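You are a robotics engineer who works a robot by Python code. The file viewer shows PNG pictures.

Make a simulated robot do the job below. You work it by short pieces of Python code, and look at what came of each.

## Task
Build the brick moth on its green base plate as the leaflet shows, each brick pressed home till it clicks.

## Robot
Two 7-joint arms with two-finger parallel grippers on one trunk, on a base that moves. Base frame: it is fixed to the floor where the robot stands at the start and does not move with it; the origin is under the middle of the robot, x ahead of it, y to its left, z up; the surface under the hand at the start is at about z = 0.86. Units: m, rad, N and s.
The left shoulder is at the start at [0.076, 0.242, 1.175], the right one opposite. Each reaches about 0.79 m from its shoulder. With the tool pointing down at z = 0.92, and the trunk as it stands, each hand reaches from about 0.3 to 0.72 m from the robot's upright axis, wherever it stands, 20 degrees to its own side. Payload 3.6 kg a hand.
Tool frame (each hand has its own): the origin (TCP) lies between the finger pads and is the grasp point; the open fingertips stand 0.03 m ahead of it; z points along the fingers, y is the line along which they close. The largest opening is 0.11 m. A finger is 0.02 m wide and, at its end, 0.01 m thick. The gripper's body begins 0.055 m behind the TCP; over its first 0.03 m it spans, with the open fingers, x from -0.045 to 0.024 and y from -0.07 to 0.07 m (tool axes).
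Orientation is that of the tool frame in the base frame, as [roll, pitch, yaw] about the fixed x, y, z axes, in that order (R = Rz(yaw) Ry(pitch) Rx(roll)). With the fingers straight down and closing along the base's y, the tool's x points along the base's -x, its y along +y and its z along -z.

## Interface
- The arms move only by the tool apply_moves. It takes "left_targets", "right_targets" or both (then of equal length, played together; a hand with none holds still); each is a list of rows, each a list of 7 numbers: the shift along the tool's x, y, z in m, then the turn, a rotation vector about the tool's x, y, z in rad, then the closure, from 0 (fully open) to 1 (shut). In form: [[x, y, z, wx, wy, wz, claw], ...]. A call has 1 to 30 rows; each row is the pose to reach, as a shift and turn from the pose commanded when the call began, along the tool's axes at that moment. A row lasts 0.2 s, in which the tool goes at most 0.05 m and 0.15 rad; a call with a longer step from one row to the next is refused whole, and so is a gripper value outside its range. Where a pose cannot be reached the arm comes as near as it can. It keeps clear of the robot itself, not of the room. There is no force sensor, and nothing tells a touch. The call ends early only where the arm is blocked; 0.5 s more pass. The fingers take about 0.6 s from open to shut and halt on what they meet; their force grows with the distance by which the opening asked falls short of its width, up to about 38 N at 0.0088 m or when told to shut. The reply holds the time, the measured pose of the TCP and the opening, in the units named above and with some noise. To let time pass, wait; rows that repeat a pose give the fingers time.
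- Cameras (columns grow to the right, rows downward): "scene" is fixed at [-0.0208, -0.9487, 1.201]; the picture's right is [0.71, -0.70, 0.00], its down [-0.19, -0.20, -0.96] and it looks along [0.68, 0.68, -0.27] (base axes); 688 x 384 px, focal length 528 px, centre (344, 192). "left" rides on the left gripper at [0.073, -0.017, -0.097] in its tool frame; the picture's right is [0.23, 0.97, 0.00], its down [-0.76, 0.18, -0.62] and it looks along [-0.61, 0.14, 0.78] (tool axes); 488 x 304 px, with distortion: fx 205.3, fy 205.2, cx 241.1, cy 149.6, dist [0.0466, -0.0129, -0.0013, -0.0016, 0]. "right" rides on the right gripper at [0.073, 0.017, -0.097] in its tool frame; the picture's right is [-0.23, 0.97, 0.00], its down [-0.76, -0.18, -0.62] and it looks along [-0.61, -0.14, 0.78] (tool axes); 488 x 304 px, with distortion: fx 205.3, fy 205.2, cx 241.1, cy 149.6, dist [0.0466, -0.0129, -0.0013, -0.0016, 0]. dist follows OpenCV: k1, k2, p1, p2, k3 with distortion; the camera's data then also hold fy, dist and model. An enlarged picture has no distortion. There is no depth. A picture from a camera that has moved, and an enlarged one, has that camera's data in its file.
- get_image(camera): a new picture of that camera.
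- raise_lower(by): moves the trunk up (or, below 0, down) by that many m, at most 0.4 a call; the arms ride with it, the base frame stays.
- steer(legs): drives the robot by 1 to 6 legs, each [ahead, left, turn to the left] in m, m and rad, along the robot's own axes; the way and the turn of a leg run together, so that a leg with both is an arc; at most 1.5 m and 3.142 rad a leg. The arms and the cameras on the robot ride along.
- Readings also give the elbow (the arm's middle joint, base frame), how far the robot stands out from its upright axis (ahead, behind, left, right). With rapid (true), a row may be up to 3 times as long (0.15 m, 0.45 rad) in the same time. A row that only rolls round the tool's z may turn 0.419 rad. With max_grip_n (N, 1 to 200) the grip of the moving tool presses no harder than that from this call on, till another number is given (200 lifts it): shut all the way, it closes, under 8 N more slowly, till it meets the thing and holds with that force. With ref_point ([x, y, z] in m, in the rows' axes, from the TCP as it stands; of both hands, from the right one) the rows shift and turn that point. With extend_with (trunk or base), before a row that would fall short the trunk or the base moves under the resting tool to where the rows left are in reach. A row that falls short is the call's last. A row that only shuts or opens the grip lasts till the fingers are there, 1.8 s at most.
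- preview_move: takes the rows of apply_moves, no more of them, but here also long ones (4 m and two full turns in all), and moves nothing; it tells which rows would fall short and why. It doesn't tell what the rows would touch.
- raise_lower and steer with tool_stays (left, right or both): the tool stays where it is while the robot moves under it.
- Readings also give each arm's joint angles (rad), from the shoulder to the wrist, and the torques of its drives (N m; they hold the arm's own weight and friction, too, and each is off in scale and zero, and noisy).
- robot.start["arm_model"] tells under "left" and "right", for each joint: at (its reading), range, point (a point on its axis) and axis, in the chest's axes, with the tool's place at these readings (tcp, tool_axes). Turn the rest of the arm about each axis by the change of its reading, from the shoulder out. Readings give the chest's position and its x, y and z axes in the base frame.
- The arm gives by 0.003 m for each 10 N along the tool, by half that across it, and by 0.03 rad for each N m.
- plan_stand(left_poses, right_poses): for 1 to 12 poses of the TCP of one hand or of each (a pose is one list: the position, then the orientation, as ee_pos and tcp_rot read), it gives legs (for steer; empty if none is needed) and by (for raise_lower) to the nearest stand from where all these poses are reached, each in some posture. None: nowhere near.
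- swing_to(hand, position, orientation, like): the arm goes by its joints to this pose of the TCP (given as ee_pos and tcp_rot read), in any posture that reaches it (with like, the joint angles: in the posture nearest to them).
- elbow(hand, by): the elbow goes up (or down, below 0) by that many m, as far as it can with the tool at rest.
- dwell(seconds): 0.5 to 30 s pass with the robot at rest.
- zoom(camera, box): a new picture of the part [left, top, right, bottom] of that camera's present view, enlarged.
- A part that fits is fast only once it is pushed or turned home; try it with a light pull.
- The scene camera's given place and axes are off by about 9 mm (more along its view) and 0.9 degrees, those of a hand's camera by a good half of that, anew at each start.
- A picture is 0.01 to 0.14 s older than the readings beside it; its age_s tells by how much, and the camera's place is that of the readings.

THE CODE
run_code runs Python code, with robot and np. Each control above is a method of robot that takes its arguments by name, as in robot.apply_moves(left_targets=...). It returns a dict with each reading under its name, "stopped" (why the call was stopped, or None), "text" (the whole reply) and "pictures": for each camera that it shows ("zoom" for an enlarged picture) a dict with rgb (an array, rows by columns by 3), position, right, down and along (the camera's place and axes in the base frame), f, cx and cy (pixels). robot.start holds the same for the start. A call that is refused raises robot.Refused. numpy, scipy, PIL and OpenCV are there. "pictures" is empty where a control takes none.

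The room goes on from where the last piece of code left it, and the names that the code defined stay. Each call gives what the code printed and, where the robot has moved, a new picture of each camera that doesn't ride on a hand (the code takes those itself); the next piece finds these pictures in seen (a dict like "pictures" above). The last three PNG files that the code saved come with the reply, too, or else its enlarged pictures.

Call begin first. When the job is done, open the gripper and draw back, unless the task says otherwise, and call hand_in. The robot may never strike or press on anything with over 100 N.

Request:
begin()

```text
The code runs in /workdir/runs/start0.
t: 0.0
left_ee_pos: [0.4104, -0.0433, 1.1784]
left_tcp_rot: [3.141, 0.002, -3.139]
left_gripper_width: 0.1103
left_joint angles: [2.354, 0.072, -1.695, 1.497, -1.548, 1.888, -2.365]
left_joint torques: [12.97, 6.02, 7.29, -2.83, -0.16, 0.33, -0.15]
left_elbow: [0.3306, 0.2351, 1.3569]
right_ee_pos: [0.3526, -0.4495, 1.1957]
right_tcp_rot: [3.141, 0.002, 3.141]
right_gripper_width: 0.1102
right_joint angles: [0.363, 2.182, 0.014, 1.869, 2.861, -1.969, 0.895]
right_joint torques: [5.18, 10.49, 5.77, -3.64, -0.1, 0.06, 0.07]
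right_elbow: [0.0685, -0.4974, 1.3591]
trunk travel left (down, up): [-0.291, 0.472]
robot x, y, heading: [0.0019, -0.002, -0.001]
stands out: [0.469, 0.27, 0.304, 0.57]
chest position: [0.0568, -0.001, 1.1784]
chest axes: [[0.9878, 0.0, -0.1558], [0.0, 1.0, 0.0002], [0.1558, -0.0002, 0.9878]]
at 0 s; pictures: scene
```

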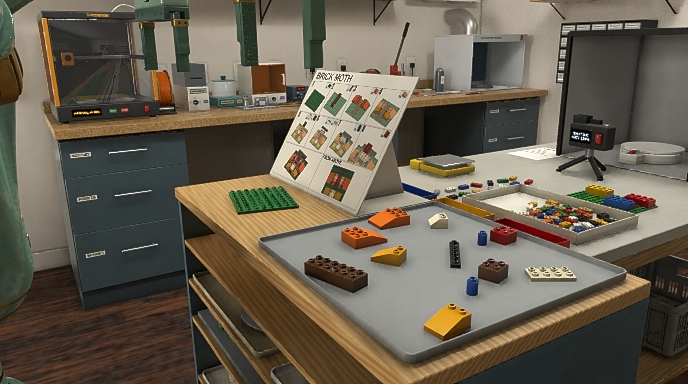

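```python
from PIL import Image
import json
def save(p,name): Image.fromarray(p['rgb']).save(name)
r=robot.zoom(camera='scene',box=[265,60,425,220]); save(r['pictures']['zoom'],'z1.png'); print(r['text'], r['pictures']['zoom']['rgb'].shape)
l=robot.get_image(camera='left'); save(l['pictures']['left'],'l.png'); print(l['text'])
r=robot.get_image(camera='right'); save(r['pictures']['right'],'r.png')
print({k:v for k,v in r['pictures']['right'].items() if k!='rgb'})
print(robot.start['arm_model'])
print(robot.start.keys())
```

```text
2.40 times; it has an f, cx and cy of its own (384, 688, 3)
taken
{'position': array([ 0.279 , -0.4306,  1.2908]), 'right': array([ 2.265e-01,  9.740e-01, -5.000e-04]), 'down': array([ 0.7606, -0.1766,  0.6246]), 'along': array([ 0.6083, -0.1419, -0.7808]), 'f': 205.3, 'cx': 241.1, 'cy': 149.6, 'fy': 205.2, 'dist': array([ 0.0466, -0.0129, -0.0013, -0.0016,  0.    ]), 'model': 'radial', 'age_s': 0.098}
{'left': {'at': [2.35375, 0.07243, -1.69506, 1.49819, -1.54741, 1.88845, -2.36422], 'range': [[-1.15192, 2.96706], [-0.40143, 2.56563], [-2.56563, 2.56563], [0.03491, 2.51327], [-2.86234, 2.86234], [-2.86234, 2.86234], [-3.00197, 3.00197]], 'point': [[0.0194, 0.1739, 0.0002], [0.0194, 0.242, 0.0001], [0.0856, 0.2487, 0.066], [0.244, 0.2357, 0.2186], [0.2817, 0.1494, 0.2405], [0.3187, -0.0428, 0.2433], [0.3273, -0.0429, 0.1889]], 'axis': [[0.0, -1.0, 0.0002], [-0.7056, 0.0002, 0.7086], [-0.7067, -0.0725, -0.7038], [0.6938, 0.1235, -0.7095], [-0.1893, 0.9818, -0.0142], [0.5209, 0.6183, 0.5885], [-0.1563, 0.0004, 0.9877]], 'slides': [False, False, False, False, False, False, False], 'tcp': [0.3484, -0.0429, 0.0556], 'tool_axes': [[-0.9877, -0.0016, -0.1563], [-0.0015, 1.0, -0.0007], [0.1563, -0.0004, -0.9877]]}, 'right': {'at': [0.36285, 2.18253,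 0.01344, 1.8696, 2.8599, -1.96838, 0.89588], 'range': [[-1.15192, 2.96706], [-0.40143, 2.56563], [-2.56563, 2.56563], [0.03491, 2.51327], [-2.86234, 2.86234], [-2.86234, 2.86234], [-3.00197, 3.00197]], 'point': [[0.0194, -0.1734, 0.0002], [0.0194, -0.2415, 0.0003], [0.0003, -0.3181, 0.0505], [-0.0171, -0.4966, 0.1784], [0.0727, -0.4965, 0.2142], [0.2587, -0.4478, 0.2516], [0.2673, -0.4479, 0.1973]], 'axis': [[0.0, -1.0, 0.0002], [-0.9347, 0.0, -0.3554], [-0.2041, -0.8185, 0.537], [-0.3034, 0.5744, 0.7603], [0.9496, 0.2484, 0.1913], [0.7464, -0.5413, -0.3873], [0.157, -0.0009, -0.9876]], 'slides': [False, False, False, False, False, False, False], 'tcp': [0.2885, -0.448, 0.064], 'tool_axes': [[-0.9876, -0.0005, -0.157], [-0.0003, 1.0, -0.001], [0.157, -0.0009, -0.9876]]}}
dict_keys(['stopped', 'text', 't', 'left_ee_pos', 'left_tcp_rot', 'left_gripper_width', 'left_joint angles', 'left_joint torques', 'left_elbow', 'right_ee_pos', 'right_tcp_rot', 'right_gripper_width', 'right_joint angles', 'right_joint torques', 'right_elbow', 'trunk travel left (down, up)', 'robot x, y, heading', 'stands out', 'chest position', 'chest axes', 'pictures', 'arm_model'])
at 0 s; pictures: z1.png, l.png, r.png
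```

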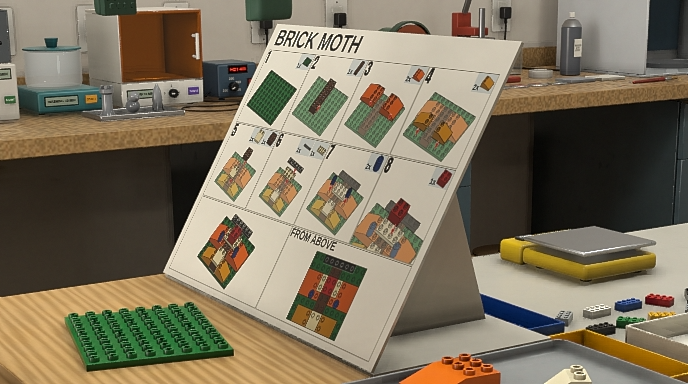

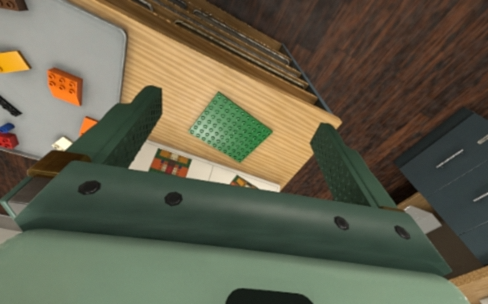

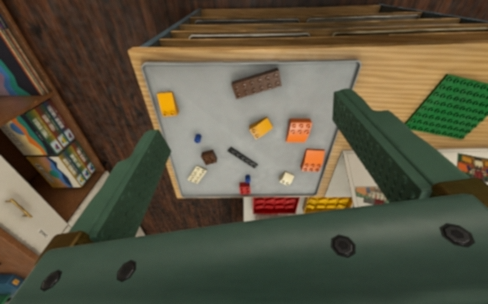

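```python
for i,b in enumerate([[295,75,410,139],[285,108,400,172],[275,140,390,204]]):
    r=robot.zoom(camera='scene',box=b); save(r['pictures']['zoom'],f'z{i}.png'); print(r['text'])
```

```text
5.98 times; it has an f, cx and cy of its own
5.98 times; it has an f, cx and cy of its own
5.98 times; it has an f, cx and cy of its own
at 0 s; pictures: z0.png, z1.png, z2.png
```

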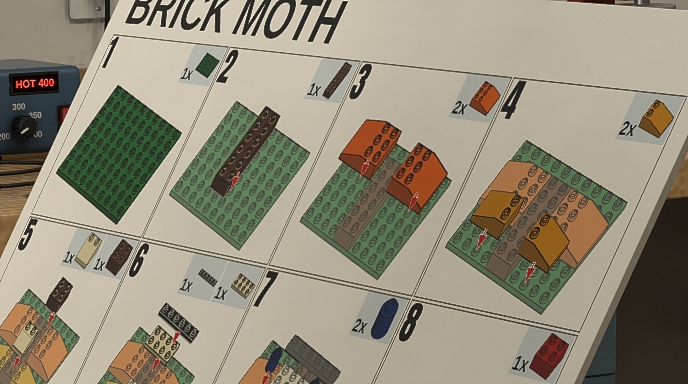

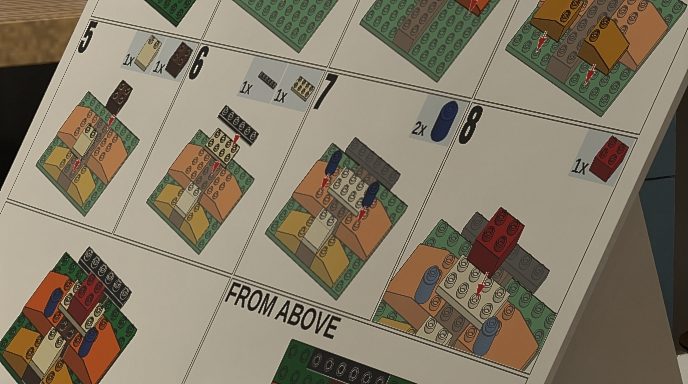

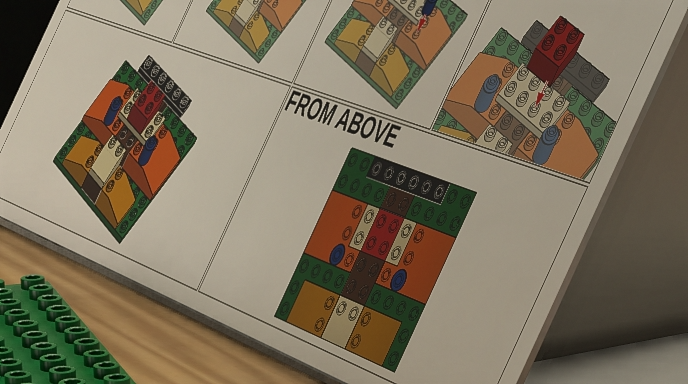

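```python
import cv2
from scipy.spatial.transform import Rotation as Rot
np.set_printoptions(precision=4,suppress=True,linewidth=150)
def ray(p,u,v):
    f=p['f']; fy=p.get('fy',f)
    if p.get('dist') is not None and np.any(p['dist']):
        K=np.array([[f,0,p['cx']],[0,fy,p['cy']],[0,0,1.]])
        x,y=cv2.undistortPoints(np.array([[[u,v]]],float),K,np.array(p['dist']))[0,0]
    else: x,y=(u-p['cx'])/f,(v-p['cy'])/fy
    d=np.array(p['along'])+x*np.array(p['right'])+y*np.array(p['down'])
    return np.array(p['position']),d/np.linalg.norm(d)
def onz(p,u,v,z):
    o,d=ray(p,u,v); return o+d*(z-o[2])/d[2]
def tri(rs):
    A=np.zeros((3,3));b=np.zeros(3)
    for o,d in rs:
        M=np.eye(3)-np.outer(d,d);A+=M;b+=M@o
    x=np.linalg.solve(A,b)
    return x,[np.linalg.norm(np.cross(x-o,d)) for o,d in rs]
S=robot.get_image(camera='scene')['pictures']['scene']
L=l['pictures']['left']; Rr=robot.get_image(camera='right')['pictures']['right']
print({k:v for k,v in S.items() if k!='rgb'})
for n,uv in dict(plate_a=(229,196),plate_b=(238,214),plate_c=(298,208),plate_d=(282,189),leaf_bl=(270,174),leaf_br=(358,216),tray1=(260,240),tray2=(408,363),tray3=(627,273),tray4=(440,199)).items(): print(n,onz(S,*uv,0.86))
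for uv in [(220,92),(272,131),(240,162),(190,131)]: print('L',onz(L,*uv,0.865))
for uv in [(143,62),(358,62),(322,195),(178,197)]: print('R',onz(Rr,*uv,0.865))
z=robot.zoom(camera='left',box=[170,80,300,170]);save(z['pictures']['zoom'],'z0.png');print(z['text'],z['pictures']['zoom']['rgb'].shape)
z=robot.zoom(camera='right',box=[135,55,365,205]);save(z['pictures']['zoom'],'z1.png');print(z['text'])
z=robot.zoom(camera='scene',box=[295,190,595,350]);save(z['pictures']['zoom'],'z2.png');print(z['text'])
```

```text
{'position': array([-0.0208, -0.9487,  1.201 ]), 'right': array([ 0.7122, -0.702 ,  0.    ]), 'down': array([-0.1926, -0.1954, -0.9616]), 'along': array([ 0.675 ,  0.6848, -0.2744]), 'f': 527.5, 'cx': 344.0, 'cy': 192.0, 'age_s': 0.111}
plate_a [0.6066 0.0638 0.86  ]
plate_b [ 0.5472 -0.0621  0.86  ]
plate_c [ 0.6611 -0.1173  0.86  ]
plate_d [0.7303 0.0256 0.86  ]
leaf_bl [0.8002 0.1663 0.86  ]
leaf_br [ 0.7135 -0.2442  0.86  ]
tray1 [ 0.4918 -0.2149  0.86  ]
tray2 [ 0.3859 -0.6367  0.86  ]
tray3 [ 0.8094 -0.7239  0.86  ]
tray4 [ 0.9316 -0.2903  0.86  ]
L [ 0.5167 -0.0638  0.865 ]
L [0.5837 0.0731 0.865 ]
L [0.6982 0.0214 0.865 ]
L [ 0.629 -0.117  0.865]
R [ 0.3542 -0.6448  0.865 ]
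R [ 0.4493 -0.2357  0.865 ]
R [ 0.8508 -0.2978  0.865 ]
R [ 0.756 -0.751  0.865]
3.44 times; it has an f, cx and cy of its own (308, 488, 3)
2.07 times; it has an f, cx and cy of its own
2.29 times; it has an f, cx and cy of its own
at 0 s; pictures: z0.png, z1.png, z2.png
```

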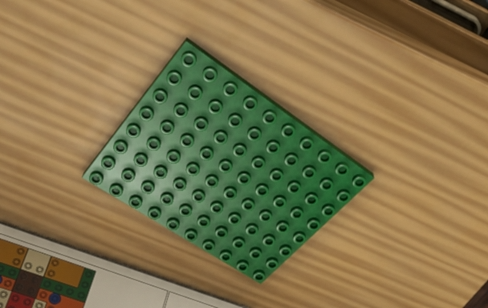

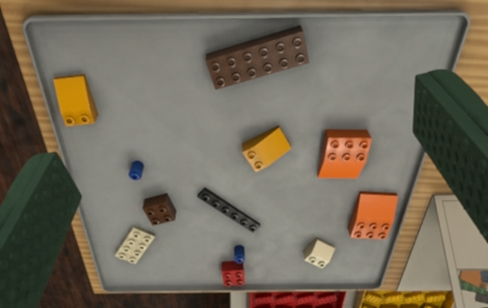

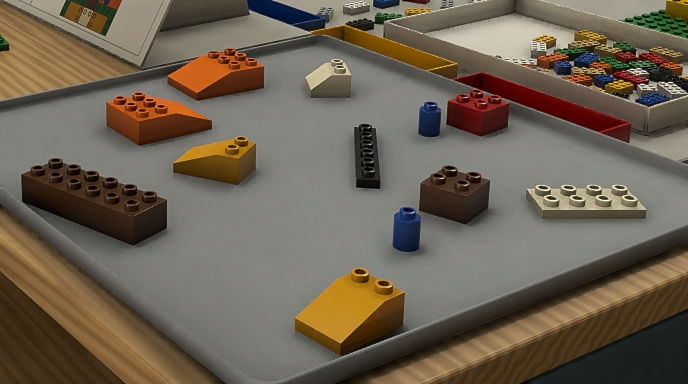

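```python
def rd():
    return robot.dwell(seconds=0.5)
def pose(r,h): return np.array(r[h+'_ee_pos']), Rot.from_euler('xyz',r[h+'_tcp_rot']).as_matrix()
rs=[rd() for i in range(6)]
for r in rs: print(r['t'],r['left_ee_pos'],r['left_tcp_rot'],r['right_ee_pos'],r['right_tcp_rot'],r['left_gripper_width'],r['left_joint torques'],r['robot x, y, heading'])
print(rs[-1]['text'])
```

```text
0.5 [0.4104, -0.0433, 1.1783] [3.141, 0.002, -3.139] [0.3526, -0.4495, 1.1956] [3.141, 0.002, 3.141] 0.1103 [12.83, 6.45, 7.38, -2.33, -0.1, 0.27, -0.19] [0.0019, -0.002, -0.001]
1.0 [0.4104, -0.0433, 1.1784] [3.141, 0.002, -3.139] [0.3526, -0.4495, 1.1956] [3.141, 0.002, 3.141] 0.1103 [12.94, 6.33, 7.22, -2.81, -0.04, 0.26, -0.15] [0.0019, -0.002, -0.001]
1.5 [0.4104, -0.0433, 1.1784] [3.141, 0.002, -3.139] [0.3526, -0.4495, 1.1957] [3.141, 0.002, 3.141] 0.1103 [12.77, 6.33, 7.51, -3.04, -0.12, 0.25, -0.12] [0.0019, -0.002, -0.001]
2.0 [0.4104, -0.0433, 1.1784] [3.141, 0.002, -3.139] [0.3526, -0.4495, 1.1956] [3.141, 0.002, 3.141] 0.1103 [12.78, 6.16, 7.55, -2.5, -0.15, 0.22, -0.22] [0.0019, -0.002, -0.001]
2.5 [0.4104, -0.0433, 1.1784] [3.141, 0.002, -3.139] [0.3526, -0.4495, 1.1956] [3.141, 0.002, 3.141] 0.1103 [13.36, 5.88, 7.21, -2.5, -0.09, 0.34, -0.17] [0.0019, -0.002, -0.001]
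3.1 [0.4104, -0.0433, 1.1784] [3.141, 0.002, -3.139] [0.3526, -0.4495, 1.1956] [3.141, 0.002, 3.141] 0.1103 [12.79, 6.32, 7.38, -2.91, -0.05, 0.32, -0.1] [0.0019, -0.002, -0.001]
t: 3.1
left_ee_pos: [0.4104, -0.0433, 1.1784]
left_tcp_rot: [3.141, 0.002, -3.139]
left_gripper_width: 0.1103
left_joint angles: [2.354, 0.072, -1.695, 1.497, -1.548, 1.888, -2.365]
left_joint torques: [12.79, 6.32, 7.38, -2.91, -0.05, 0.32, -0.1]
left_elbow: [0.3306, 0.2351, 1.3569]
right_ee_pos: [0.3526, -0.4495, 1.1956]
right_tcp_rot: [3.141, 0.002, 3.141]
right_gripper_width: 0.1102
right_joint angles: [0.363, 2.182, 0.014, 1.869, 2.861, -1.969, 0.895]
right_joint torques: [5.14, 10.49, 5.74, -3.53, -0.1, 0.09, 0.05]
right_elbow: [0.0685, -0.4974, 1.3591]
trunk travel left (down, up): [-0.291, 0.472]
robot x, y, heading: [0.0019, -0.002, -0.001]
stands out: [0.469, 0.27, 0.304, 0.57]
chest position: [0.0568, -0.001, 1.1784]
chest axes: [[0.9878, 0.0, -0.1558], [0.0, 1.0, 0.0002], [0.1558, -0.0002, 0.9878]]
at 3 s; pictures: scene
```

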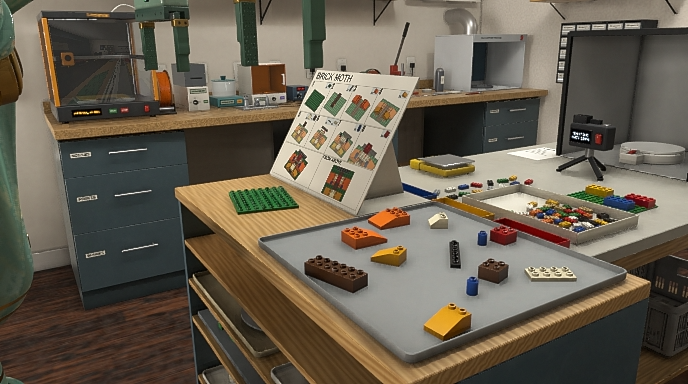

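```python
ST={'r':rs[-1]}; CL={'left':0.0,'right':0.0}
def upd(r): ST['r']=r; return r
def cur(h): return pose(ST['r'],h)
def Rdown(yaw,pitch=0.,roll=0.):
    # yaw=0: closing along base y, camera on the robot's side; pitch>0: fingers lean forward
    return Rot.from_euler('z',yaw).as_matrix()@Rot.from_euler('y',-pitch).as_matrix()@Rot.from_euler('x',roll).as_matrix()@np.diag([-1.,1,-1])
def rows_to(h,p,R,claw=None,step=0.04,rstep=0.12,p0=None,R0=None):
    if p0 is None: p0,R0=cur(h)
    d=R0.T@(np.array(p)-p0); w=Rot.from_matrix(R0.T@R).as_rotvec()
    n=int(max(1,np.ceil(np.linalg.norm(d)/step),np.ceil(np.linalg.norm(w)/rstep)))
    c=CL[h] if claw is None else claw
    return [list(map(float,[*(d*k/n),*(w*k/n),c])) for k in range(1,n+1)]
def app(h,rows,**kw):
    r=robot.apply_moves(**{h+'_targets':rows},**kw); CL[h]=rows[-1][6]; upd(r)
    if r['stopped']: print('STOPPED',r['stopped'])
    return r
def move(h,p,R=None,claw=None,step=0.04,rstep=0.12,quiet=False,**kw):
    if R is None: R=cur(h)[1]
    while True:
        rows=rows_to(h,p,R,claw,step,rstep)
        r=app(h,rows[:30],**kw)
        if len(rows)<=30 or r['stopped']: break
    p1,R1=cur(h)
    e=p1-np.array(p); ew=Rot.from_matrix(R1@R.T).as_rotvec()
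    if not quiet or np.linalg.norm(e)>0.003: print(h,'at',p1,'err mm',e*1000,'rot err',ew,'w',r[h+'_gripper_width'],'t',r['t'])
    return r
def prev(h,p,R):
    rows=rows_to(h,p,R,step=0.2,rstep=0.5)
    return robot.preview_move(**{h+'_targets':rows})['text']
def img(c): return robot.get_image(camera=c)['pictures'][c]
def zoom(c,b): return robot.zoom(camera=c,box=[int(round(x)) for x in b])['pictures']['zoom']
print(prev('left',[0.55,-0.02,1.15],Rdown(-0.2,0.55)))
r=move('left',[0.55,-0.02,1.15],Rdown(-0.2,0.55))
print(r['text'])
L=img('left'); save(L,'l.png')
```

```text
every row is in reach
left at [ 0.55   -0.0205  1.1505] err mm [ 0.  -0.5  0.5] rot err [0.0003 0.004  0.0011] w 0.1103 t 4.6
t: 4.6
left_ee_pos: [0.55, -0.0205, 1.1505]
left_tcp_rot: [-3.141, 0.546, 2.943]
left_gripper_width: 0.1103
left_joint angles: [2.279, 0.173, -1.827, 1.555, -1.944, 1.44, -2.353]
left_joint torques: [14.74, 5.16, 7.85, -2.1, -0.62, -0.1, -0.08]
left_elbow: [0.3433, 0.2679, 1.3348]
right_ee_pos: [0.3522, -0.4496, 1.1959]
right_tcp_rot: [3.141, 0.002, 3.141]
right_gripper_width: 0.1102
right_joint angles: [0.363, 2.183, 0.012, 1.869, 2.861, -1.969, 0.895]
right_joint torques: [4.84, 10.37, 5.57, -3.5, -0.11, 0.07, 0.06]
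right_elbow: [0.0685, -0.4974, 1.3591]
left joints allow a turn about the tool's z of: [0.698, -5.76]
trunk travel left (down, up): [-0.291, 0.472]
robot x, y, heading: [0.0019, -0.002, -0.001]
stands out: [0.585, 0.27, 0.331, 0.57]
chest position: [0.0565, -0.0011, 1.1784]
chest axes: [[0.9878, 0.0, -0.1556], [0.0, 1.0, 0.0003], [0.1556, -0.0003, 0.9878]]
at 5 s; pictures: scene, l.png
```

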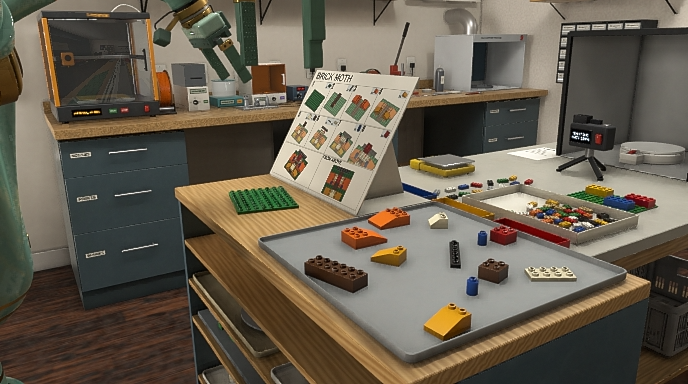

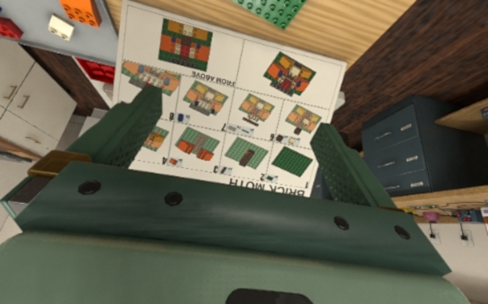

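```python
def up(p,s=2):
    a=cv2.rotate(p['rgb'],cv2.ROTATE_180); return cv2.resize(a,None,fx=s,fy=s,interpolation=cv2.INTER_CUBIC)
def sv(a,n): Image.fromarray(a).save(n)
sv(up(zoom('left',[140,15,232,72])),'z0.png')
sv(up(zoom('left',[245,48,335,104])),'z1.png')
sv(up(zoom('left',[155,125,265,185])),'z2.png')
```

```text
at 5 s; pictures: z0.png, z1.png, z2.png
```

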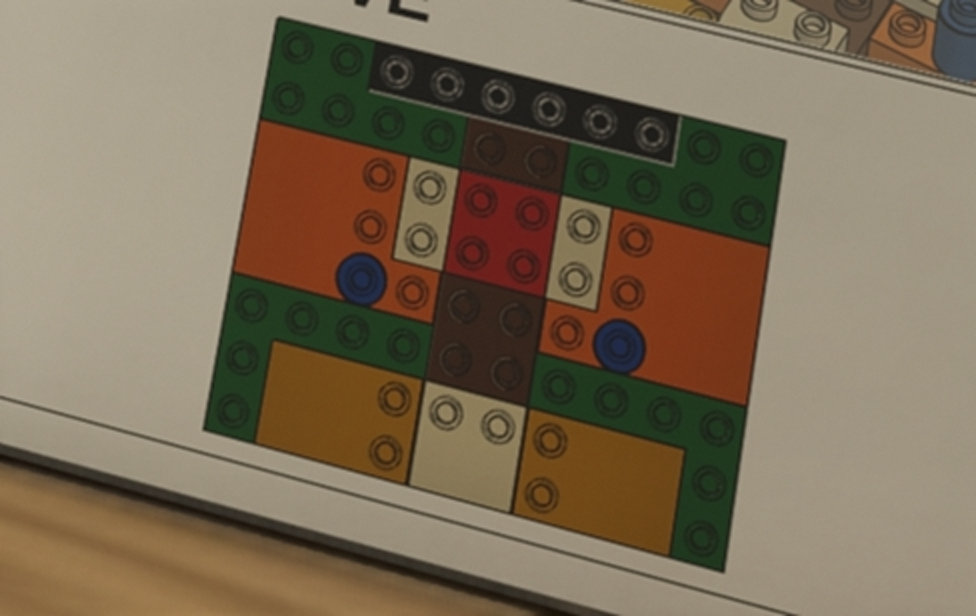

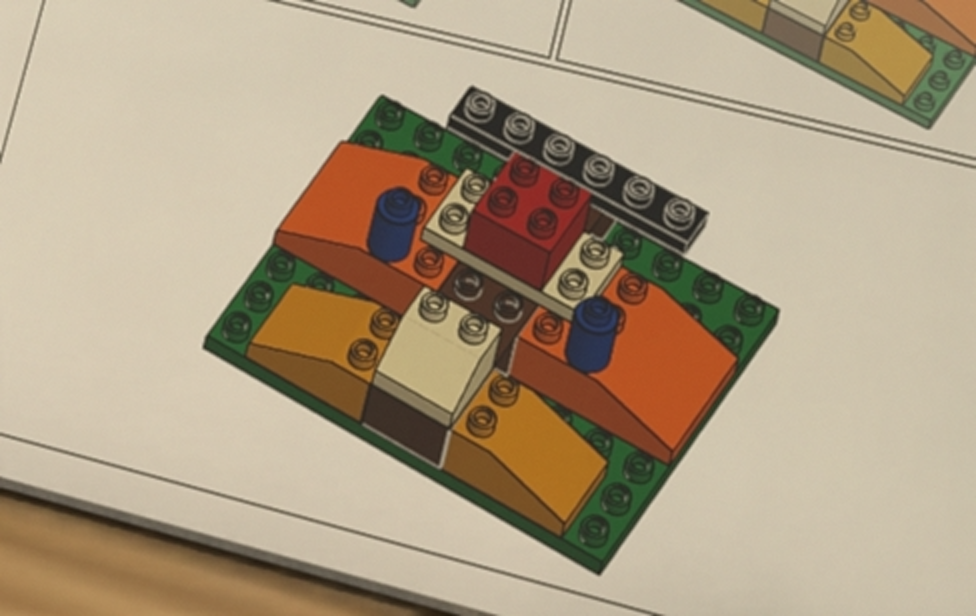

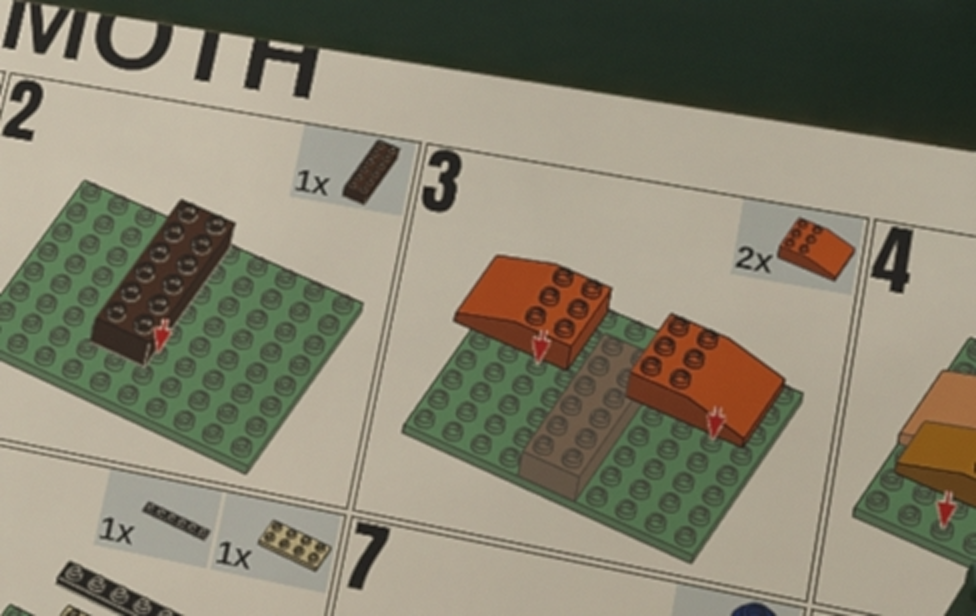

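```python
sv(up(zoom('left',[240,85,335,145])),'z0.png')
sv(up(zoom('left',[175,75,265,131])),'z1.png')
sv(up(zoom('left',[110,50,195,104])),'z2.png')
```

```text
at 5 s; pictures: z0.png, z1.png, z2.png
```

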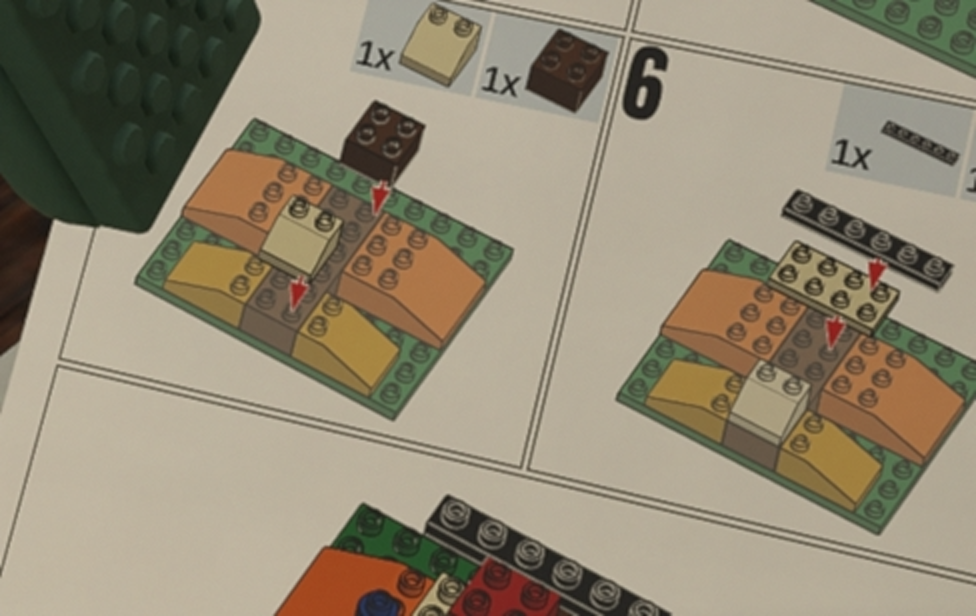

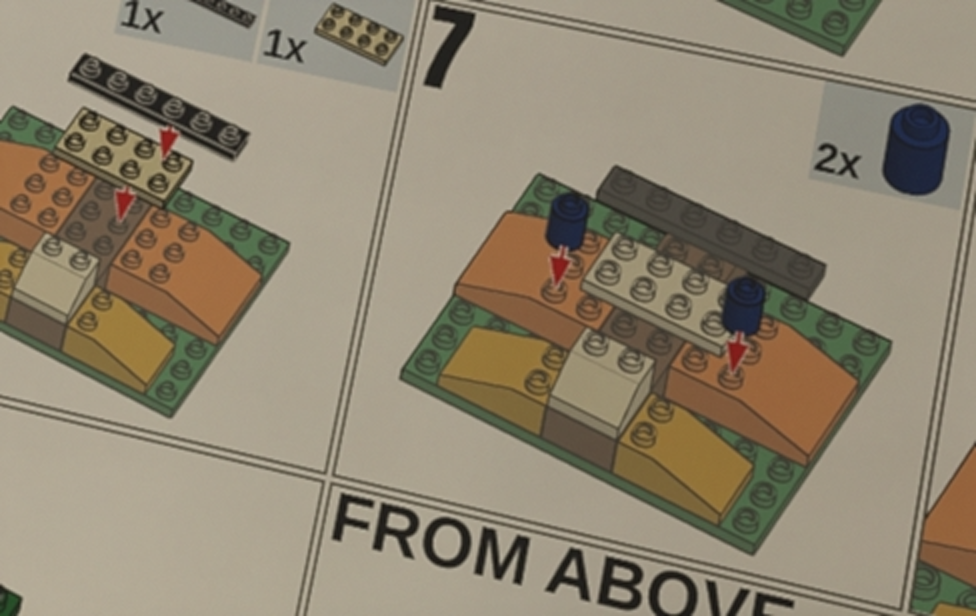

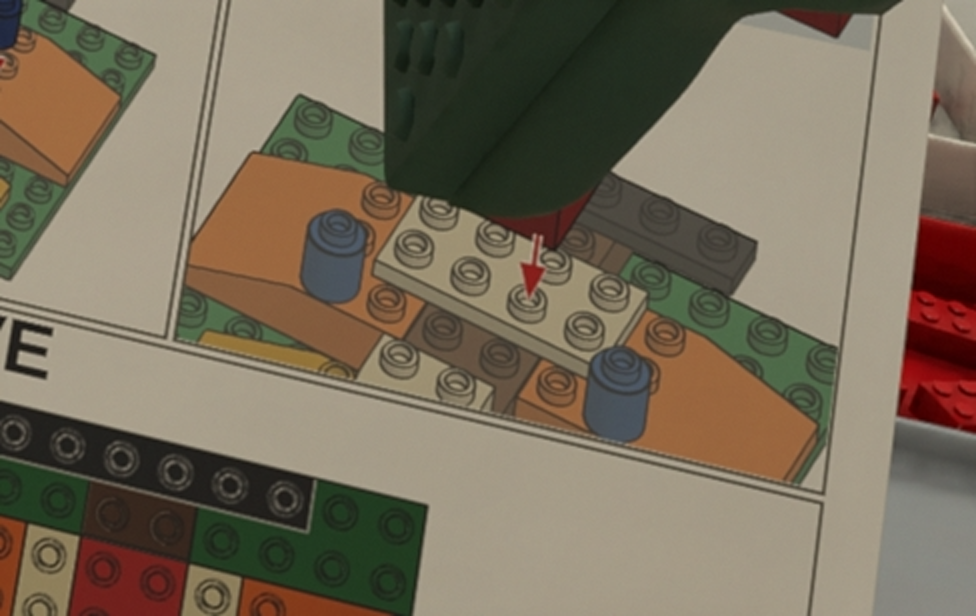

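```python
import time
r=move('left',[0.40,0.22,1.18],Rdown(0,0))
Rr=img('right'); save(Rr,'r.png')
for uv in [(128,47),(300,45),(480,42)]: print('edge',onz(Rr,*uv,0.86))
B0=dict(brown6=(257,82),yel1=(167,103),yel2=(261,127),or1=(299,130),or2=(313,160),cslope=(287,178),black=(242,157),blue1=(198,138),blue2=(248,179),red=(244,188),brown2=(209,157),cplate=(197,174))
P0={k:onz(Rr,*v,0.875) for k,v in B0.items()}
for k,v in P0.items(): print(k,v)
def eul(R): return list(map(float,Rot.from_matrix(R).as_euler('xyz')))
ps=[[*map(float,P0[k][:2]),0.90,*eul(Rdown(0))] for k in ['brown6','yel1','or2','cslope','red','cplate']]+[[0.66,0.03,0.92,*eul(Rdown(-0.4))],[0.56,0.06,0.92,*eul(Rdown(1.15))],[0.66,0.03,0.98,*eul(Rdown(1.15))]]
print(robot.plan_stand(right_poses=ps))
print(robot.plan_stand(right_poses=ps[:6]))
print(robot.plan_stand(right_poses=ps[6:]))
```

```text
left at [0.3993 0.2217 1.1779] err mm [-0.7  1.7 -2.1] rot err [-0.0036 -0.005  -0.0026] w 0.1103 t 6.7
edge [ 0.3245 -0.6601  0.86  ]
edge [ 0.393  -0.3425  0.86  ]
edge [ 0.4676 -0.0207  0.86  ]
brown6 [ 0.4377 -0.434   0.875 ]
yel1 [ 0.4396 -0.6335  0.875 ]
yel2 [ 0.5462 -0.444   0.875 ]
or1 [ 0.5755 -0.3566  0.875 ]
or2 [ 0.6816 -0.3253  0.875 ]
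cslope [ 0.7361 -0.3997  0.875 ]
black [ 0.6279 -0.5092  0.875 ]
blue1 [ 0.5427 -0.6014  0.875 ]
blue2 [ 0.7147 -0.5111  0.875 ]
red [ 0.7507 -0.5312  0.875 ]
brown2 [ 0.6079 -0.5949  0.875 ]
cplate [ 0.6612 -0.6488  0.875 ]
{'stopped': None, 'text': 'legs: [[0.225, 0.0, 0.0], [0.0, 0.0, 0.262]]\nby: 0.0', 'legs': [[0.225, 0.0, 0.0], [0.0, 0.0, 0.262]], 'by': 0.0, 'pictures': {}}
{'stopped': None, 'text': 'legs: [[0.225, -0.075, 0.0], [0.0, 0.0, 0.262]]\nby: 0.1', 'legs': [[0.225, -0.075, 0.0], [0.0, 0.0, 0.262]], 'by': 0.1, 'pictures': {}}
{'stopped': None, 'text': 'legs: [[0.15, 0.075, 0.0]]\nby: 0.0', 'legs': [[0.15, 0.075, 0.0]], 'by': 0.0, 'pictures': {}}
at 7 s; pictures: scene, r.png
```

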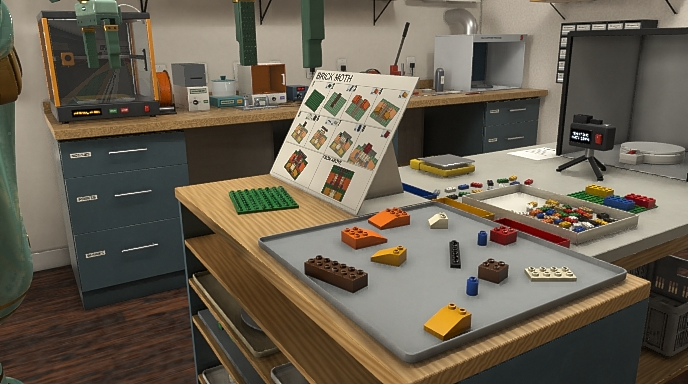

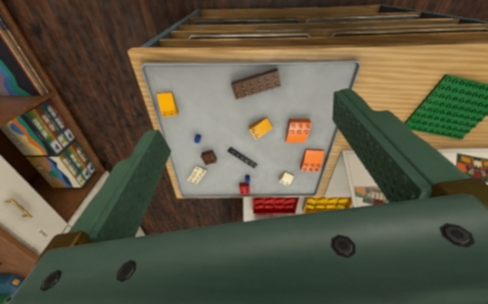

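```python
print(prev('left',[0.36,0.15,1.15],Rdown(0,-0.5)))
r=move('left',[0.36,0.15,1.15],Rdown(0,-0.5))
L=img('left'); sv(up(L),'l.png'); print(r['stands out'])
```

```text
every row is in reach
left at [0.3598 0.1468 1.1502] err mm [-0.2 -3.2  0.2] rot err [ 0.0023  0.004  -0.0028] w 0.1103 t 8.2
[0.508, 0.27, 0.466, 0.57]
at 8 s; pictures: scene, l.png
```

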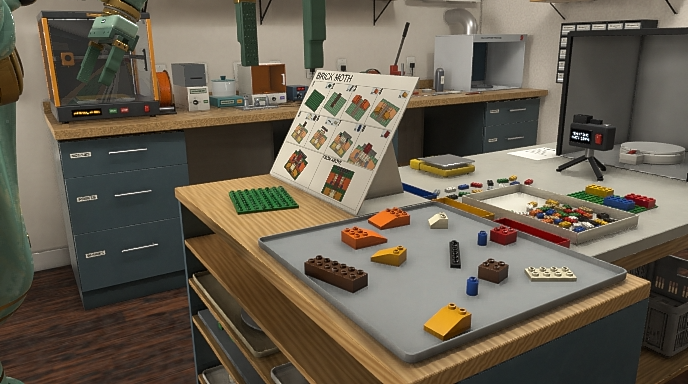

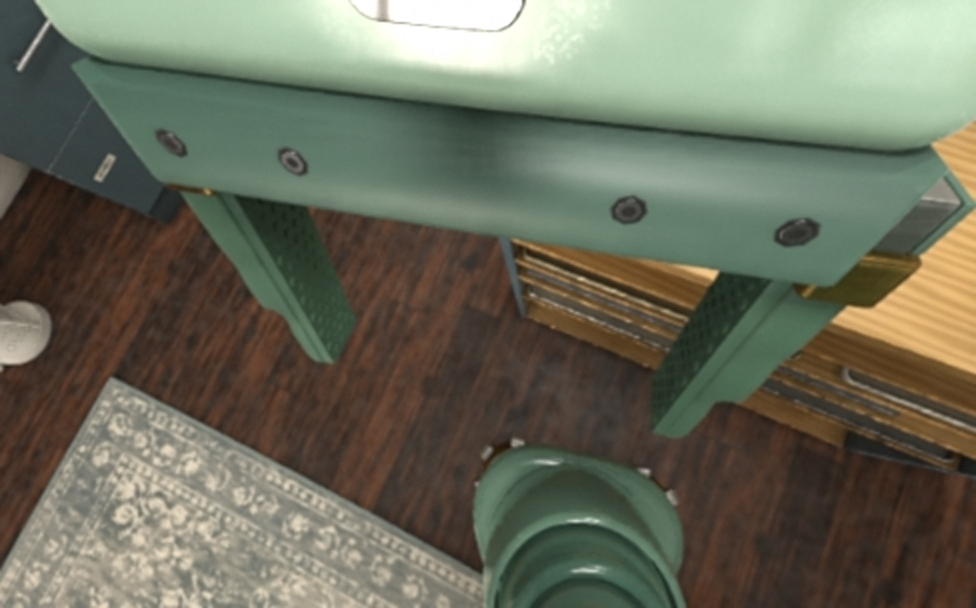

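```python
def U(u,v,s=2,W=488,H=304): return (W-1-(u-(s-1)/2)/s, H-1-(v-(s-1)/2)/s)
for uv in [(517,440),(487,452),(645,470),(673,497),(580,455),(475,500),(683,545)]: print(uv,onz(L,*U(*uv),0.08),onz(L,*U(*uv),0.25))
for uv in [(525,318),(650,370),(845,450)]: print('foot',onz(L,*U(*uv),0.0))
r=move('left',[0.36,0.30,1.18],Rdown(0.3,0))
print(r['text'])
```

```text
(517, 440) [0.1753 0.1659 0.08  ] [0.1993 0.161  0.25  ]
(487, 452) [0.1265 0.2414 0.08  ] [0.1574 0.2257 0.25  ]
(645, 470) [ 0.1748 -0.1755  0.08  ] [ 0.1988 -0.1317  0.25  ]
(673, 497) [ 0.1259 -0.2504  0.08  ] [ 0.1568 -0.196   0.25  ]
(580, 455) [ 0.1742 -0.007   0.08  ] [0.1982 0.0127 0.25  ]
(475, 500) [-0.0012  0.2492  0.08  ] [0.0479 0.2324 0.25  ]
(683, 545) [ 0.0203 -0.2855  0.08  ] [ 0.0663 -0.226   0.25  ]
foot [0.5267 0.2108 0.    ]
foot [ 0.441  -0.1753  0.    ]
foot [ 0.3317 -0.6815  0.    ]
left at [0.3579 0.3029 1.1798] err mm [-2.1  2.9 -0.2] rot err [-0.004   0.0008  0.0066] w 0.1103 t 9.6
t: 9.6
left_ee_pos: [0.3579, 0.3029, 1.1798]
left_tcp_rot: [-3.138, -0.002, -2.835]
left_gripper_width: 0.1103
left_joint angles: [2.7, 1.138, -2.0, 2.105, -1.791, 2.222, -2.684]
left_joint torques: [7.57, -6.53, 7.26, -1.86, -0.07, 0.23, -0.07]
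left_elbow: [0.1749, 0.5141, 1.2978]
right_ee_pos: [0.3519, -0.4471, 1.1959]
right_tcp_rot: [3.141, 0.002, 3.141]
right_gripper_width: 0.1102
right_joint angles: [0.367, 2.187, 0.012, 1.868, 2.866, -1.972, 0.895]
right_joint torques: [4.66, 10.17, 5.63, -3.5, -0.19, 0.14, 0.08]
right_elbow: [0.0676, -0.4937, 1.3572]
left joints allow a turn about the tool's z of: [0.349, -5.934]
trunk travel left (down, up): [-0.291, 0.472]
robot x, y, heading: [0.0019, -0.002, -0.001]
stands out: [0.413, 0.27, 0.586, 0.569]
chest position: [0.0574, 0.0009, 1.1764]
chest axes: [[0.9876, -0.0001, -0.157], [0.0001, 1.0, -0.0002], [0.157, 0.0002, 0.9876]]
at 10 s; pictures: scene
```

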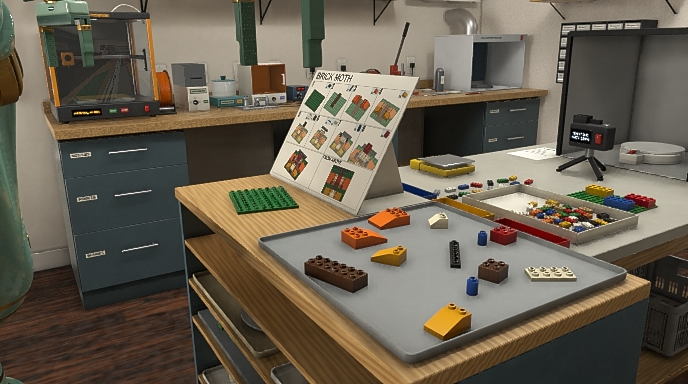

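```python
r=upd(robot.steer(legs=[[0,0,-0.22],[0.175,-0.03,0]])); print(r['text'])
for k in ['brown6','yel1','or2','cslope','red','cplate','blue2']:
    print(k,prev('right',[*P0[k][:2],0.90],Rdown(-0.22)))
for y in [-0.4,1.17,-1.97]:
    print(y,prev('right',[0.605,-0.02,0.92],Rdown(y)))
```

```text
t: 12.8
left_ee_pos: [0.5743, 0.1514, 1.1794]
left_tcp_rot: [-3.136, 0.001, -3.055]
left_gripper_width: 0.1103
left_joint angles: [2.698, 1.138, -2.0, 2.105, -1.792, 2.222, -2.684]
left_joint torques: [7.62, -7.31, 7.22, -1.4, -0.17, 0.13, -0.19]
left_elbow: [0.441, 0.3958, 1.2953]
right_ee_pos: [0.4073, -0.5789, 1.1969]
right_tcp_rot: [3.141, 0.001, 2.926]
right_gripper_width: 0.1102
right_joint angles: [0.365, 2.185, 0.012, 1.868, 2.866, -1.97, 0.895]
right_joint torques: [5.29, 9.58, 5.52, -3.26, -0.19, 0.13, 0.1]
right_elbow: [0.1184, -0.5626, 1.3568]
trunk travel left (down, up): [-0.29, 0.473]
robot x, y, heading: [0.1576, -0.0654, -0.222]
stands out: [0.411, 0.305, 0.586, 0.569]
chest position: [0.2167, -0.0788, 1.1761]
chest axes: [[0.9645, -0.2132, -0.156], [0.2158, 0.9764, -0.0003], [0.1524, -0.0334, 0.9878]]
brown6 every row is in reach
yel1 every row is in reach
or2 right hand would fall short: row 3 (row 3: joint 1, 2 at its end (1 is at the shoulder); short by 0.075 m and 0.0 rad; another posture of the arm reaches the last pose; with extend_with the robot looks for a place from which the rows are in reach)
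cslope right hand would fall short: row 3 (row 3: joint 1, 2 at its end (1 is at the shoulder); short by 0.088 m and 0.0 rad; another posture of the arm reaches the last pose; with extend_with the robot looks for a place from which the rows are in reach)
red right hand would fall short: row 3 (row 3: joint 1, 2 at its end (1 is at the shoulder); short by 0.081 m and 0.0 rad; the last pose is in reach with the trunk moved by -0.15 m; with extend_with the robot looks for a place from which the rows are in reach)
cplate right hand would fall short: row 2 (row 2: joint 1, 2, 5 at its end (1 is at the shoulder); short by 0.019 m and 0.0 rad; another posture of the arm reaches the last pose; with extend_with the robot looks for a place from which the rows are in reach)
blue2 right hand would fall short: row 3 (row 3: joint 1, 2 at its end (1 is at the shoulder); short by 0.045 m and 0.0 rad; another posture of the arm reaches the last pose; with extend_with the robot looks for a place from which the rows are in reach)
-0.4 right hand would fall short: row 3, 4 (row 3: joint 1, 2 at its end (1 is at the shoulder); short by 0.108 m and 0.017 rad; another posture of the arm reaches the last pose; with extend_with the robot looks for a place from which the rows are in reach)
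1.17 right hand would fall short: row 3, 4 (row 3: joint 1, 2 at its end (1 is at the shoulder); short by 0.108 m and 0.227 rad; another posture of the arm reaches the last pose; with extend_with the robot looks for a place from which the rows are in reach)
-1.97 right hand would fall short: row 3, 4 (row 3: joint 2, 7 at its end (1 is at the shoulder); short by 0.111 m and 0.314 rad; another posture of the arm reaches the last pose; with extend_with the robot looks for a place from which the rows are in reach)
at 13 s; pictures: scene
```

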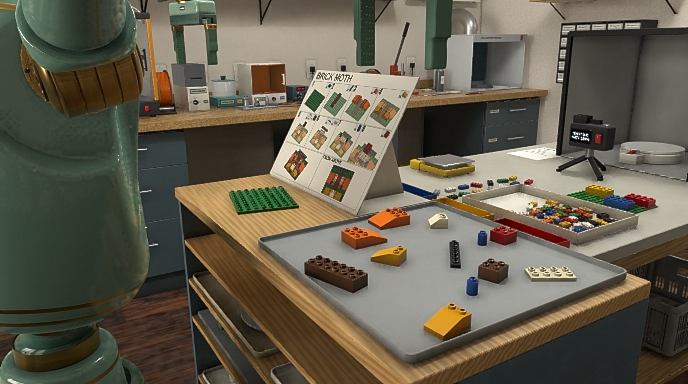

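```python
from scipy.optimize import least_squares
AM=robot.start['arm_model']
def chest(r=None):
    r=r or ST['r']; return np.array(r['chest position']),np.array(r['chest axes']).T
def fk(h,q,r=None,allpts=False):
    m=AM[h]; R=np.eye(3); t=np.zeros(3); pts=[];axs=[]
    for i in range(7):
        a=np.array(m['axis'][i]);a=a/np.linalg.norm(a); c=np.array(m['point'][i])
        pts.append(R@c+t); axs.append(R@a)
        Ri=Rot.from_rotvec(a*(q[i]-m['at'][i])).as_matrix()
        t=t+R@(c-Ri@c); R=R@Ri
    p=R@np.array(m['tcp'])+t; Rt=R@np.array(m['tool_axes']).T
    cp,cR=chest(r)
    if allpts: return cp+cR@p,cR@Rt,[cp+cR@x for x in pts],[cR@x for x in axs]
    return cp+cR@p,cR@Rt
for h in ['left','right']:
    p,R=fk(h,ST['r'][h+'_joint angles']); print(p-cur(h)[0],Rot.from_matrix(R@cur(h)[1].T).as_rotvec())
def ik(h,p,R,q0,w=0.003):
    lo,hi=np.array(AM[h]['range']).T; mid=(lo+hi)/2; half=(hi-lo)/2
    def f(q):
        p1,R1=fk(h,q); return np.r_[p1-p,0.2*Rot.from_matrix(R1@R.T).as_rotvec(),w*((q-mid)/half)**3]
    s=least_squares(f,np.clip(q0,lo+1e-3,hi-1e-3),bounds=(lo,hi),max_nfev=60)
    return s.x,np.linalg.norm(s.fun[:6]),np.min(np.minimum(s.x-lo,hi-s.x))
rng=np.random.default_rng(0)
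lo,hi=np.array(AM['right']['range']).T
sols=[]
for i in range(40):
    q,e,m=ik('right',np.array([0.60,-0.3,1.0]),Rdown(-0.22),rng.uniform(lo,hi))
    if e<1e-3 and not any(np.linalg.norm(q-s)<0.3 for s in sols):
        sols.append(q); print(q,round(m,2),'elbow',fk('right',q,allpts=True)[2][3])
```

```text
[ 0.0013  0.0006 -0.0001] [0.0008 0.0022 0.0026]
[ 0.0003 -0.0006 -0.0014] [ 0.0011  0.0002 -0.0021]
[ 1.9914  0.5699 -1.8573  1.8078 -1.8838  1.6566 -2.4496] 0.55 elbow [ 0.4159 -0.5183  1.238 ]
[ 1.8259  0.5948 -1.6442  1.8075  2.2366 -1.8591  1.8012] 0.63 elbow [ 0.4178 -0.5248  1.1984]
at 13 s; pictures: none, as the robot has not moved
```

```python
QA,QB=sols[0],sols[1]
for name,q0 in [('A',QA),('B',QB)]:
    for k,p in [('plate',[0.605,-0.02,0.92]),('plateHi',[0.58,-0.02,1.05])]+[(k,[*P0[k][:2],0.90]) for k in ['brown6','yel1','or2','cslope','red','cplate']]:
        s=''
        for yaw in [-2.8,-1.99,-1.2,-0.42,0.4,1.15,2.0]:
            qq=q0.copy(); qq[6]=np.clip(qq[6]+(yaw+0.22),-2.9,2.9)
            q,e,m=ik('right',np.array(p),Rdown(yaw),qq)
            s+=f' | {yaw}: e{e*1000:.0f} m{m:.2f} q7 {q[6]:.1f}'
        print(name,k,s)
```

```text
A plate  | -2.8: e0 m0.16 q7 0.4 | -1.99: e0 m0.16 q7 -0.4 | -1.2: e0 m0.16 q7 -1.2 | -0.42: e0 m0.16 q7 -1.9 | 0.4: e0 m0.15 q7 -2.7 | 1.15: e43 m0.00 q7 -3.0 | 2.0: e0 m0.16 q7 1.9
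A plateHi  | -2.8: e0 m0.20 q7 0.4 | -1.99: e0 m0.20 q7 -0.4 | -1.2: e0 m0.20 q7 -1.2 | -0.42: e0 m0.20 q7 -1.9 | 0.4: e0 m0.20 q7 -2.8 | 1.15: e54 m0.00 q7 -3.0 | 2.0: e0 m0.20 q7 1.9
A brown6  | -2.8: e0 m0.18 q7 -0.0 | -1.99: e0 m0.18 q7 -0.8 | -1.2: e0 m0.18 q7 -1.6 | -0.42: e0 m0.18 q7 -2.4 | 0.4: e0 m0.00 q7 -3.0 | 1.15: e70 m0.00 q7 -3.0 | 2.0: e0 m0.18 q7 1.5
A yel1  | -2.8: e0 m0.69 q7 -0.7 | -1.99: e0 m0.69 q7 -1.5 | -1.2: e0 m0.68 q7 -2.3 | -0.42: e6 m0.00 q7 -3.0 | 0.4: e98 m0.00 q7 -3.0 | 1.15: e175 m0.00 q7 -3.0 | 2.0: e0 m0.69 q7 0.8
A or2  | -2.8: e0 m0.75 q7 -0.1 | -1.99: e0 m0.75 q7 -0.9 | -1.2: e0 m0.74 q7 -1.7 | -0.42: e0 m0.54 q7 -2.5 | 0.4: e23 m0.00 q7 -3.0 | 1.15: e78 m0.00 q7 -3.0 | 2.0: e0 m0.75 q7 1.4
A cslope  | -2.8: e0 m0.76 q7 -0.5 | -1.99: e0 m0.76 q7 -1.3 | -1.2: e0 m0.75 q7 -2.1 | -0.42: e0 m0.15 q7 -2.9 | 0.4: e58 m0.00 q7 -3.0 | 1.15: e109 m0.00 q7 -3.0 | 2.0: e0 m0.76 q7 1.0
A red  | -2.8: e6 m0.17 q7 -1.1 | -1.99: e6 m0.18 q7 -1.9 | -1.2: e6 m0.18 q7 -2.7 | -0.42: e28 m0.00 q7 -3.0 | 0.4: e92 m0.00 q7 -3.0 | 1.15: e140 m0.00 q7 -3.0 | 2.0: e6 m0.17 q7 0.4
A cplate  | -2.8: e0 m0.62 q7 -1.1 | -1.99: e0 m0.62 q7 -1.9 | -1.2: e0 m0.31 q7 -2.7 | -0.42: e36 m0.00 q7 -3.0 | 0.4: e102 m0.00 q7 -3.0 | 1.15: e155 m0.00 q7 -3.0 | 2.0: e0 m0.62 q7 0.4
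B plate  | -2.8: e0 m0.17 q7 -1.6 | -1.99: e0 m0.17 q7 -2.4 | -1.2: e0 m0.04 q7 3.0 | -0.42: e0 m0.17 q7 2.3 | 0.4: e0 m0.17 q7 1.5 | 1.15: e0 m0.17 q7 0.7 | 2.0: e0 m0.03 q7 1.0
B plateHi  | -2.8: e0 m0.20 q7 -1.5 | -1.99: e0 m0.20 q7 -2.2 | -1.2: e0 m0.04 q7 3.0 | -0.42: e0 m0.21 q7 2.4 | 0.4: e0 m0.21 q7 1.6 | 1.15: e0 m0.20 q7 0.9 | 2.0: e20 m0.00 q7 1.1
B brown6  | -2.8: e0 m0.18 q7 -2.1 | -1.99: e0 m0.17 q7 -2.8 | -1.2: e0 m0.18 q7 2.6 | -0.42: e0 m0.18 q7 1.8 | 0.4: e0 m0.18 q7 1.0 | 1.15: e0 m0.18 q7 0.2 | 2.0: e103 m0.00 q7 3.0
B yel1  | -2.8: e0 m0.19 q7 -2.8 | -1.99: e25 m0.00 q7 -3.0 | -1.2: e0 m0.69 q7 1.8 | -0.42: e0 m0.69 q7 1.0 | 0.4: e0 m0.69 q7 0.2 | 1.15: e0 m0.69 q7 -0.6 | 2.0: e101 m0.00 q7 3.0
B or2  | -2.8: e0 m0.82 q7 -2.2 | -1.99: e0 m0.08 q7 -2.9 | -1.2: e0 m0.57 q7 2.4 | -0.42: e0 m0.84 q7 1.7 | 0.4: e0 m0.84 q7 0.9 | 1.15: e0 m0.84 q7 0.1 | 2.0: e189 m0.00 q7 3.0
B cslope  | -2.8: e0 m0.46 q7 -2.5 | -1.99: e34 m0.00 q7 -3.0 | -1.2: e0 m0.75 q7 2.1 | -0.42: e0 m0.74 q7 1.3 | 0.4: e0 m0.74 q7 0.5 | 1.15: e0 m0.74 q7 -0.2 | 2.0: e198 m0.00 q7 3.0
B red  | -2.8: e12 m0.00 q7 -3.0 | -1.99: e86 m0.00 q7 -3.0 | -1.2: e6 m0.17 q7 1.5 | -0.42: e6 m0.17 q7 0.7 | 0.4: e6 m0.18 q7 -0.1 | 1.15: e6 m0.17 q7 -0.9 | 2.0: e195 m0.00 q7 3.0
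B cplate  | -2.8: e14 m0.00 q7 -3.0 | -1.99: e86 m0.00 q7 -3.0 | -1.2: e0 m0.62 q7 1.5 | -0.42: e0 m0.62 q7 0.7 | 0.4: e0 m0.62 q7 -0.1 | 1.15: e0 m0.62 q7 -0.8 | 2.0: e172 m0.00 q7 3.0
at 13 s; pictures: none, as the robot has not moved
```

```python
print(prev('left',[0.50,0.33,1.15],Rdown(0.3)))
r=move('left',[0.50,0.33,1.15],Rdown(0.3))
q,e,m=ik('right',np.array([0.50,-0.45,1.20]),Rdown(-0.22),QB); print(q,e,m)
try:
    r=upd(robot.swing_to(hand='right',position=[0.50,-0.45,1.20],orientation=eul(Rdown(-0.22)),like=list(map(float,q)))); print(r['text'])
except robot.Refused as ex: print(ex)
```

```text
left hand would fall short: row 1 (row 1: joint 1, 7 at its end (1 is at the shoulder); short by 0.103 m and 0.105 rad; another posture of the arm reaches the last pose; with extend_with the robot looks for a place from which the rows are in reach)
left at [0.5416 0.2352 1.1687] err mm [ 41.6 -94.8  18.7] rot err [-0.0049  0.0008 -0.1124] w 0.1103 t 13.9
[ 2.8259  0.9269 -2.2624  1.8686  2.8623 -2.0253  1.4236] 0.003593003043482592 7.407408020299044e-12
t: 20.6
left_ee_pos: [0.5412, 0.2374, 1.1661]
left_tcp_rot: [-3.14, -0.001, -2.952]
left_gripper_width: 0.1103
left_joint angles: [2.974, 1.45, -2.18, 2.204, -2.161, 2.639, -3.012]
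left_joint torques: [5.57, -12.16, 6.56, -1.5, -0.11, 0.27, -0.16]
left_elbow: [0.3883, 0.4476, 1.2273]
right_ee_pos: [0.5, -0.451, 1.1997]
right_tcp_rot: [3.141, -0.001, 2.925]
right_gripper_width: 0.1102
right_joint angles: [2.225, 1.028, -1.478, 1.861, -2.231, 2.618, 2.997]
right_joint torques: [10.97, -3.19, 5.73, -2.18, -0.14, 0.16, 0.07]
right_elbow: [0.2847, -0.6014, 1.2633]
trunk travel left (down, up): [-0.29, 0.473]
robot x, y, heading: [0.1574, -0.0654, -0.222]
stands out: [0.463, 0.305, 0.617, 0.562]
chest position: [0.2165, -0.078, 1.1774]
chest axes: [[0.9643, -0.2132, -0.1569], [0.2159, 0.9764, 0.0], [0.1532, -0.0339, 0.9876]]
at 21 s; pictures: scene
```

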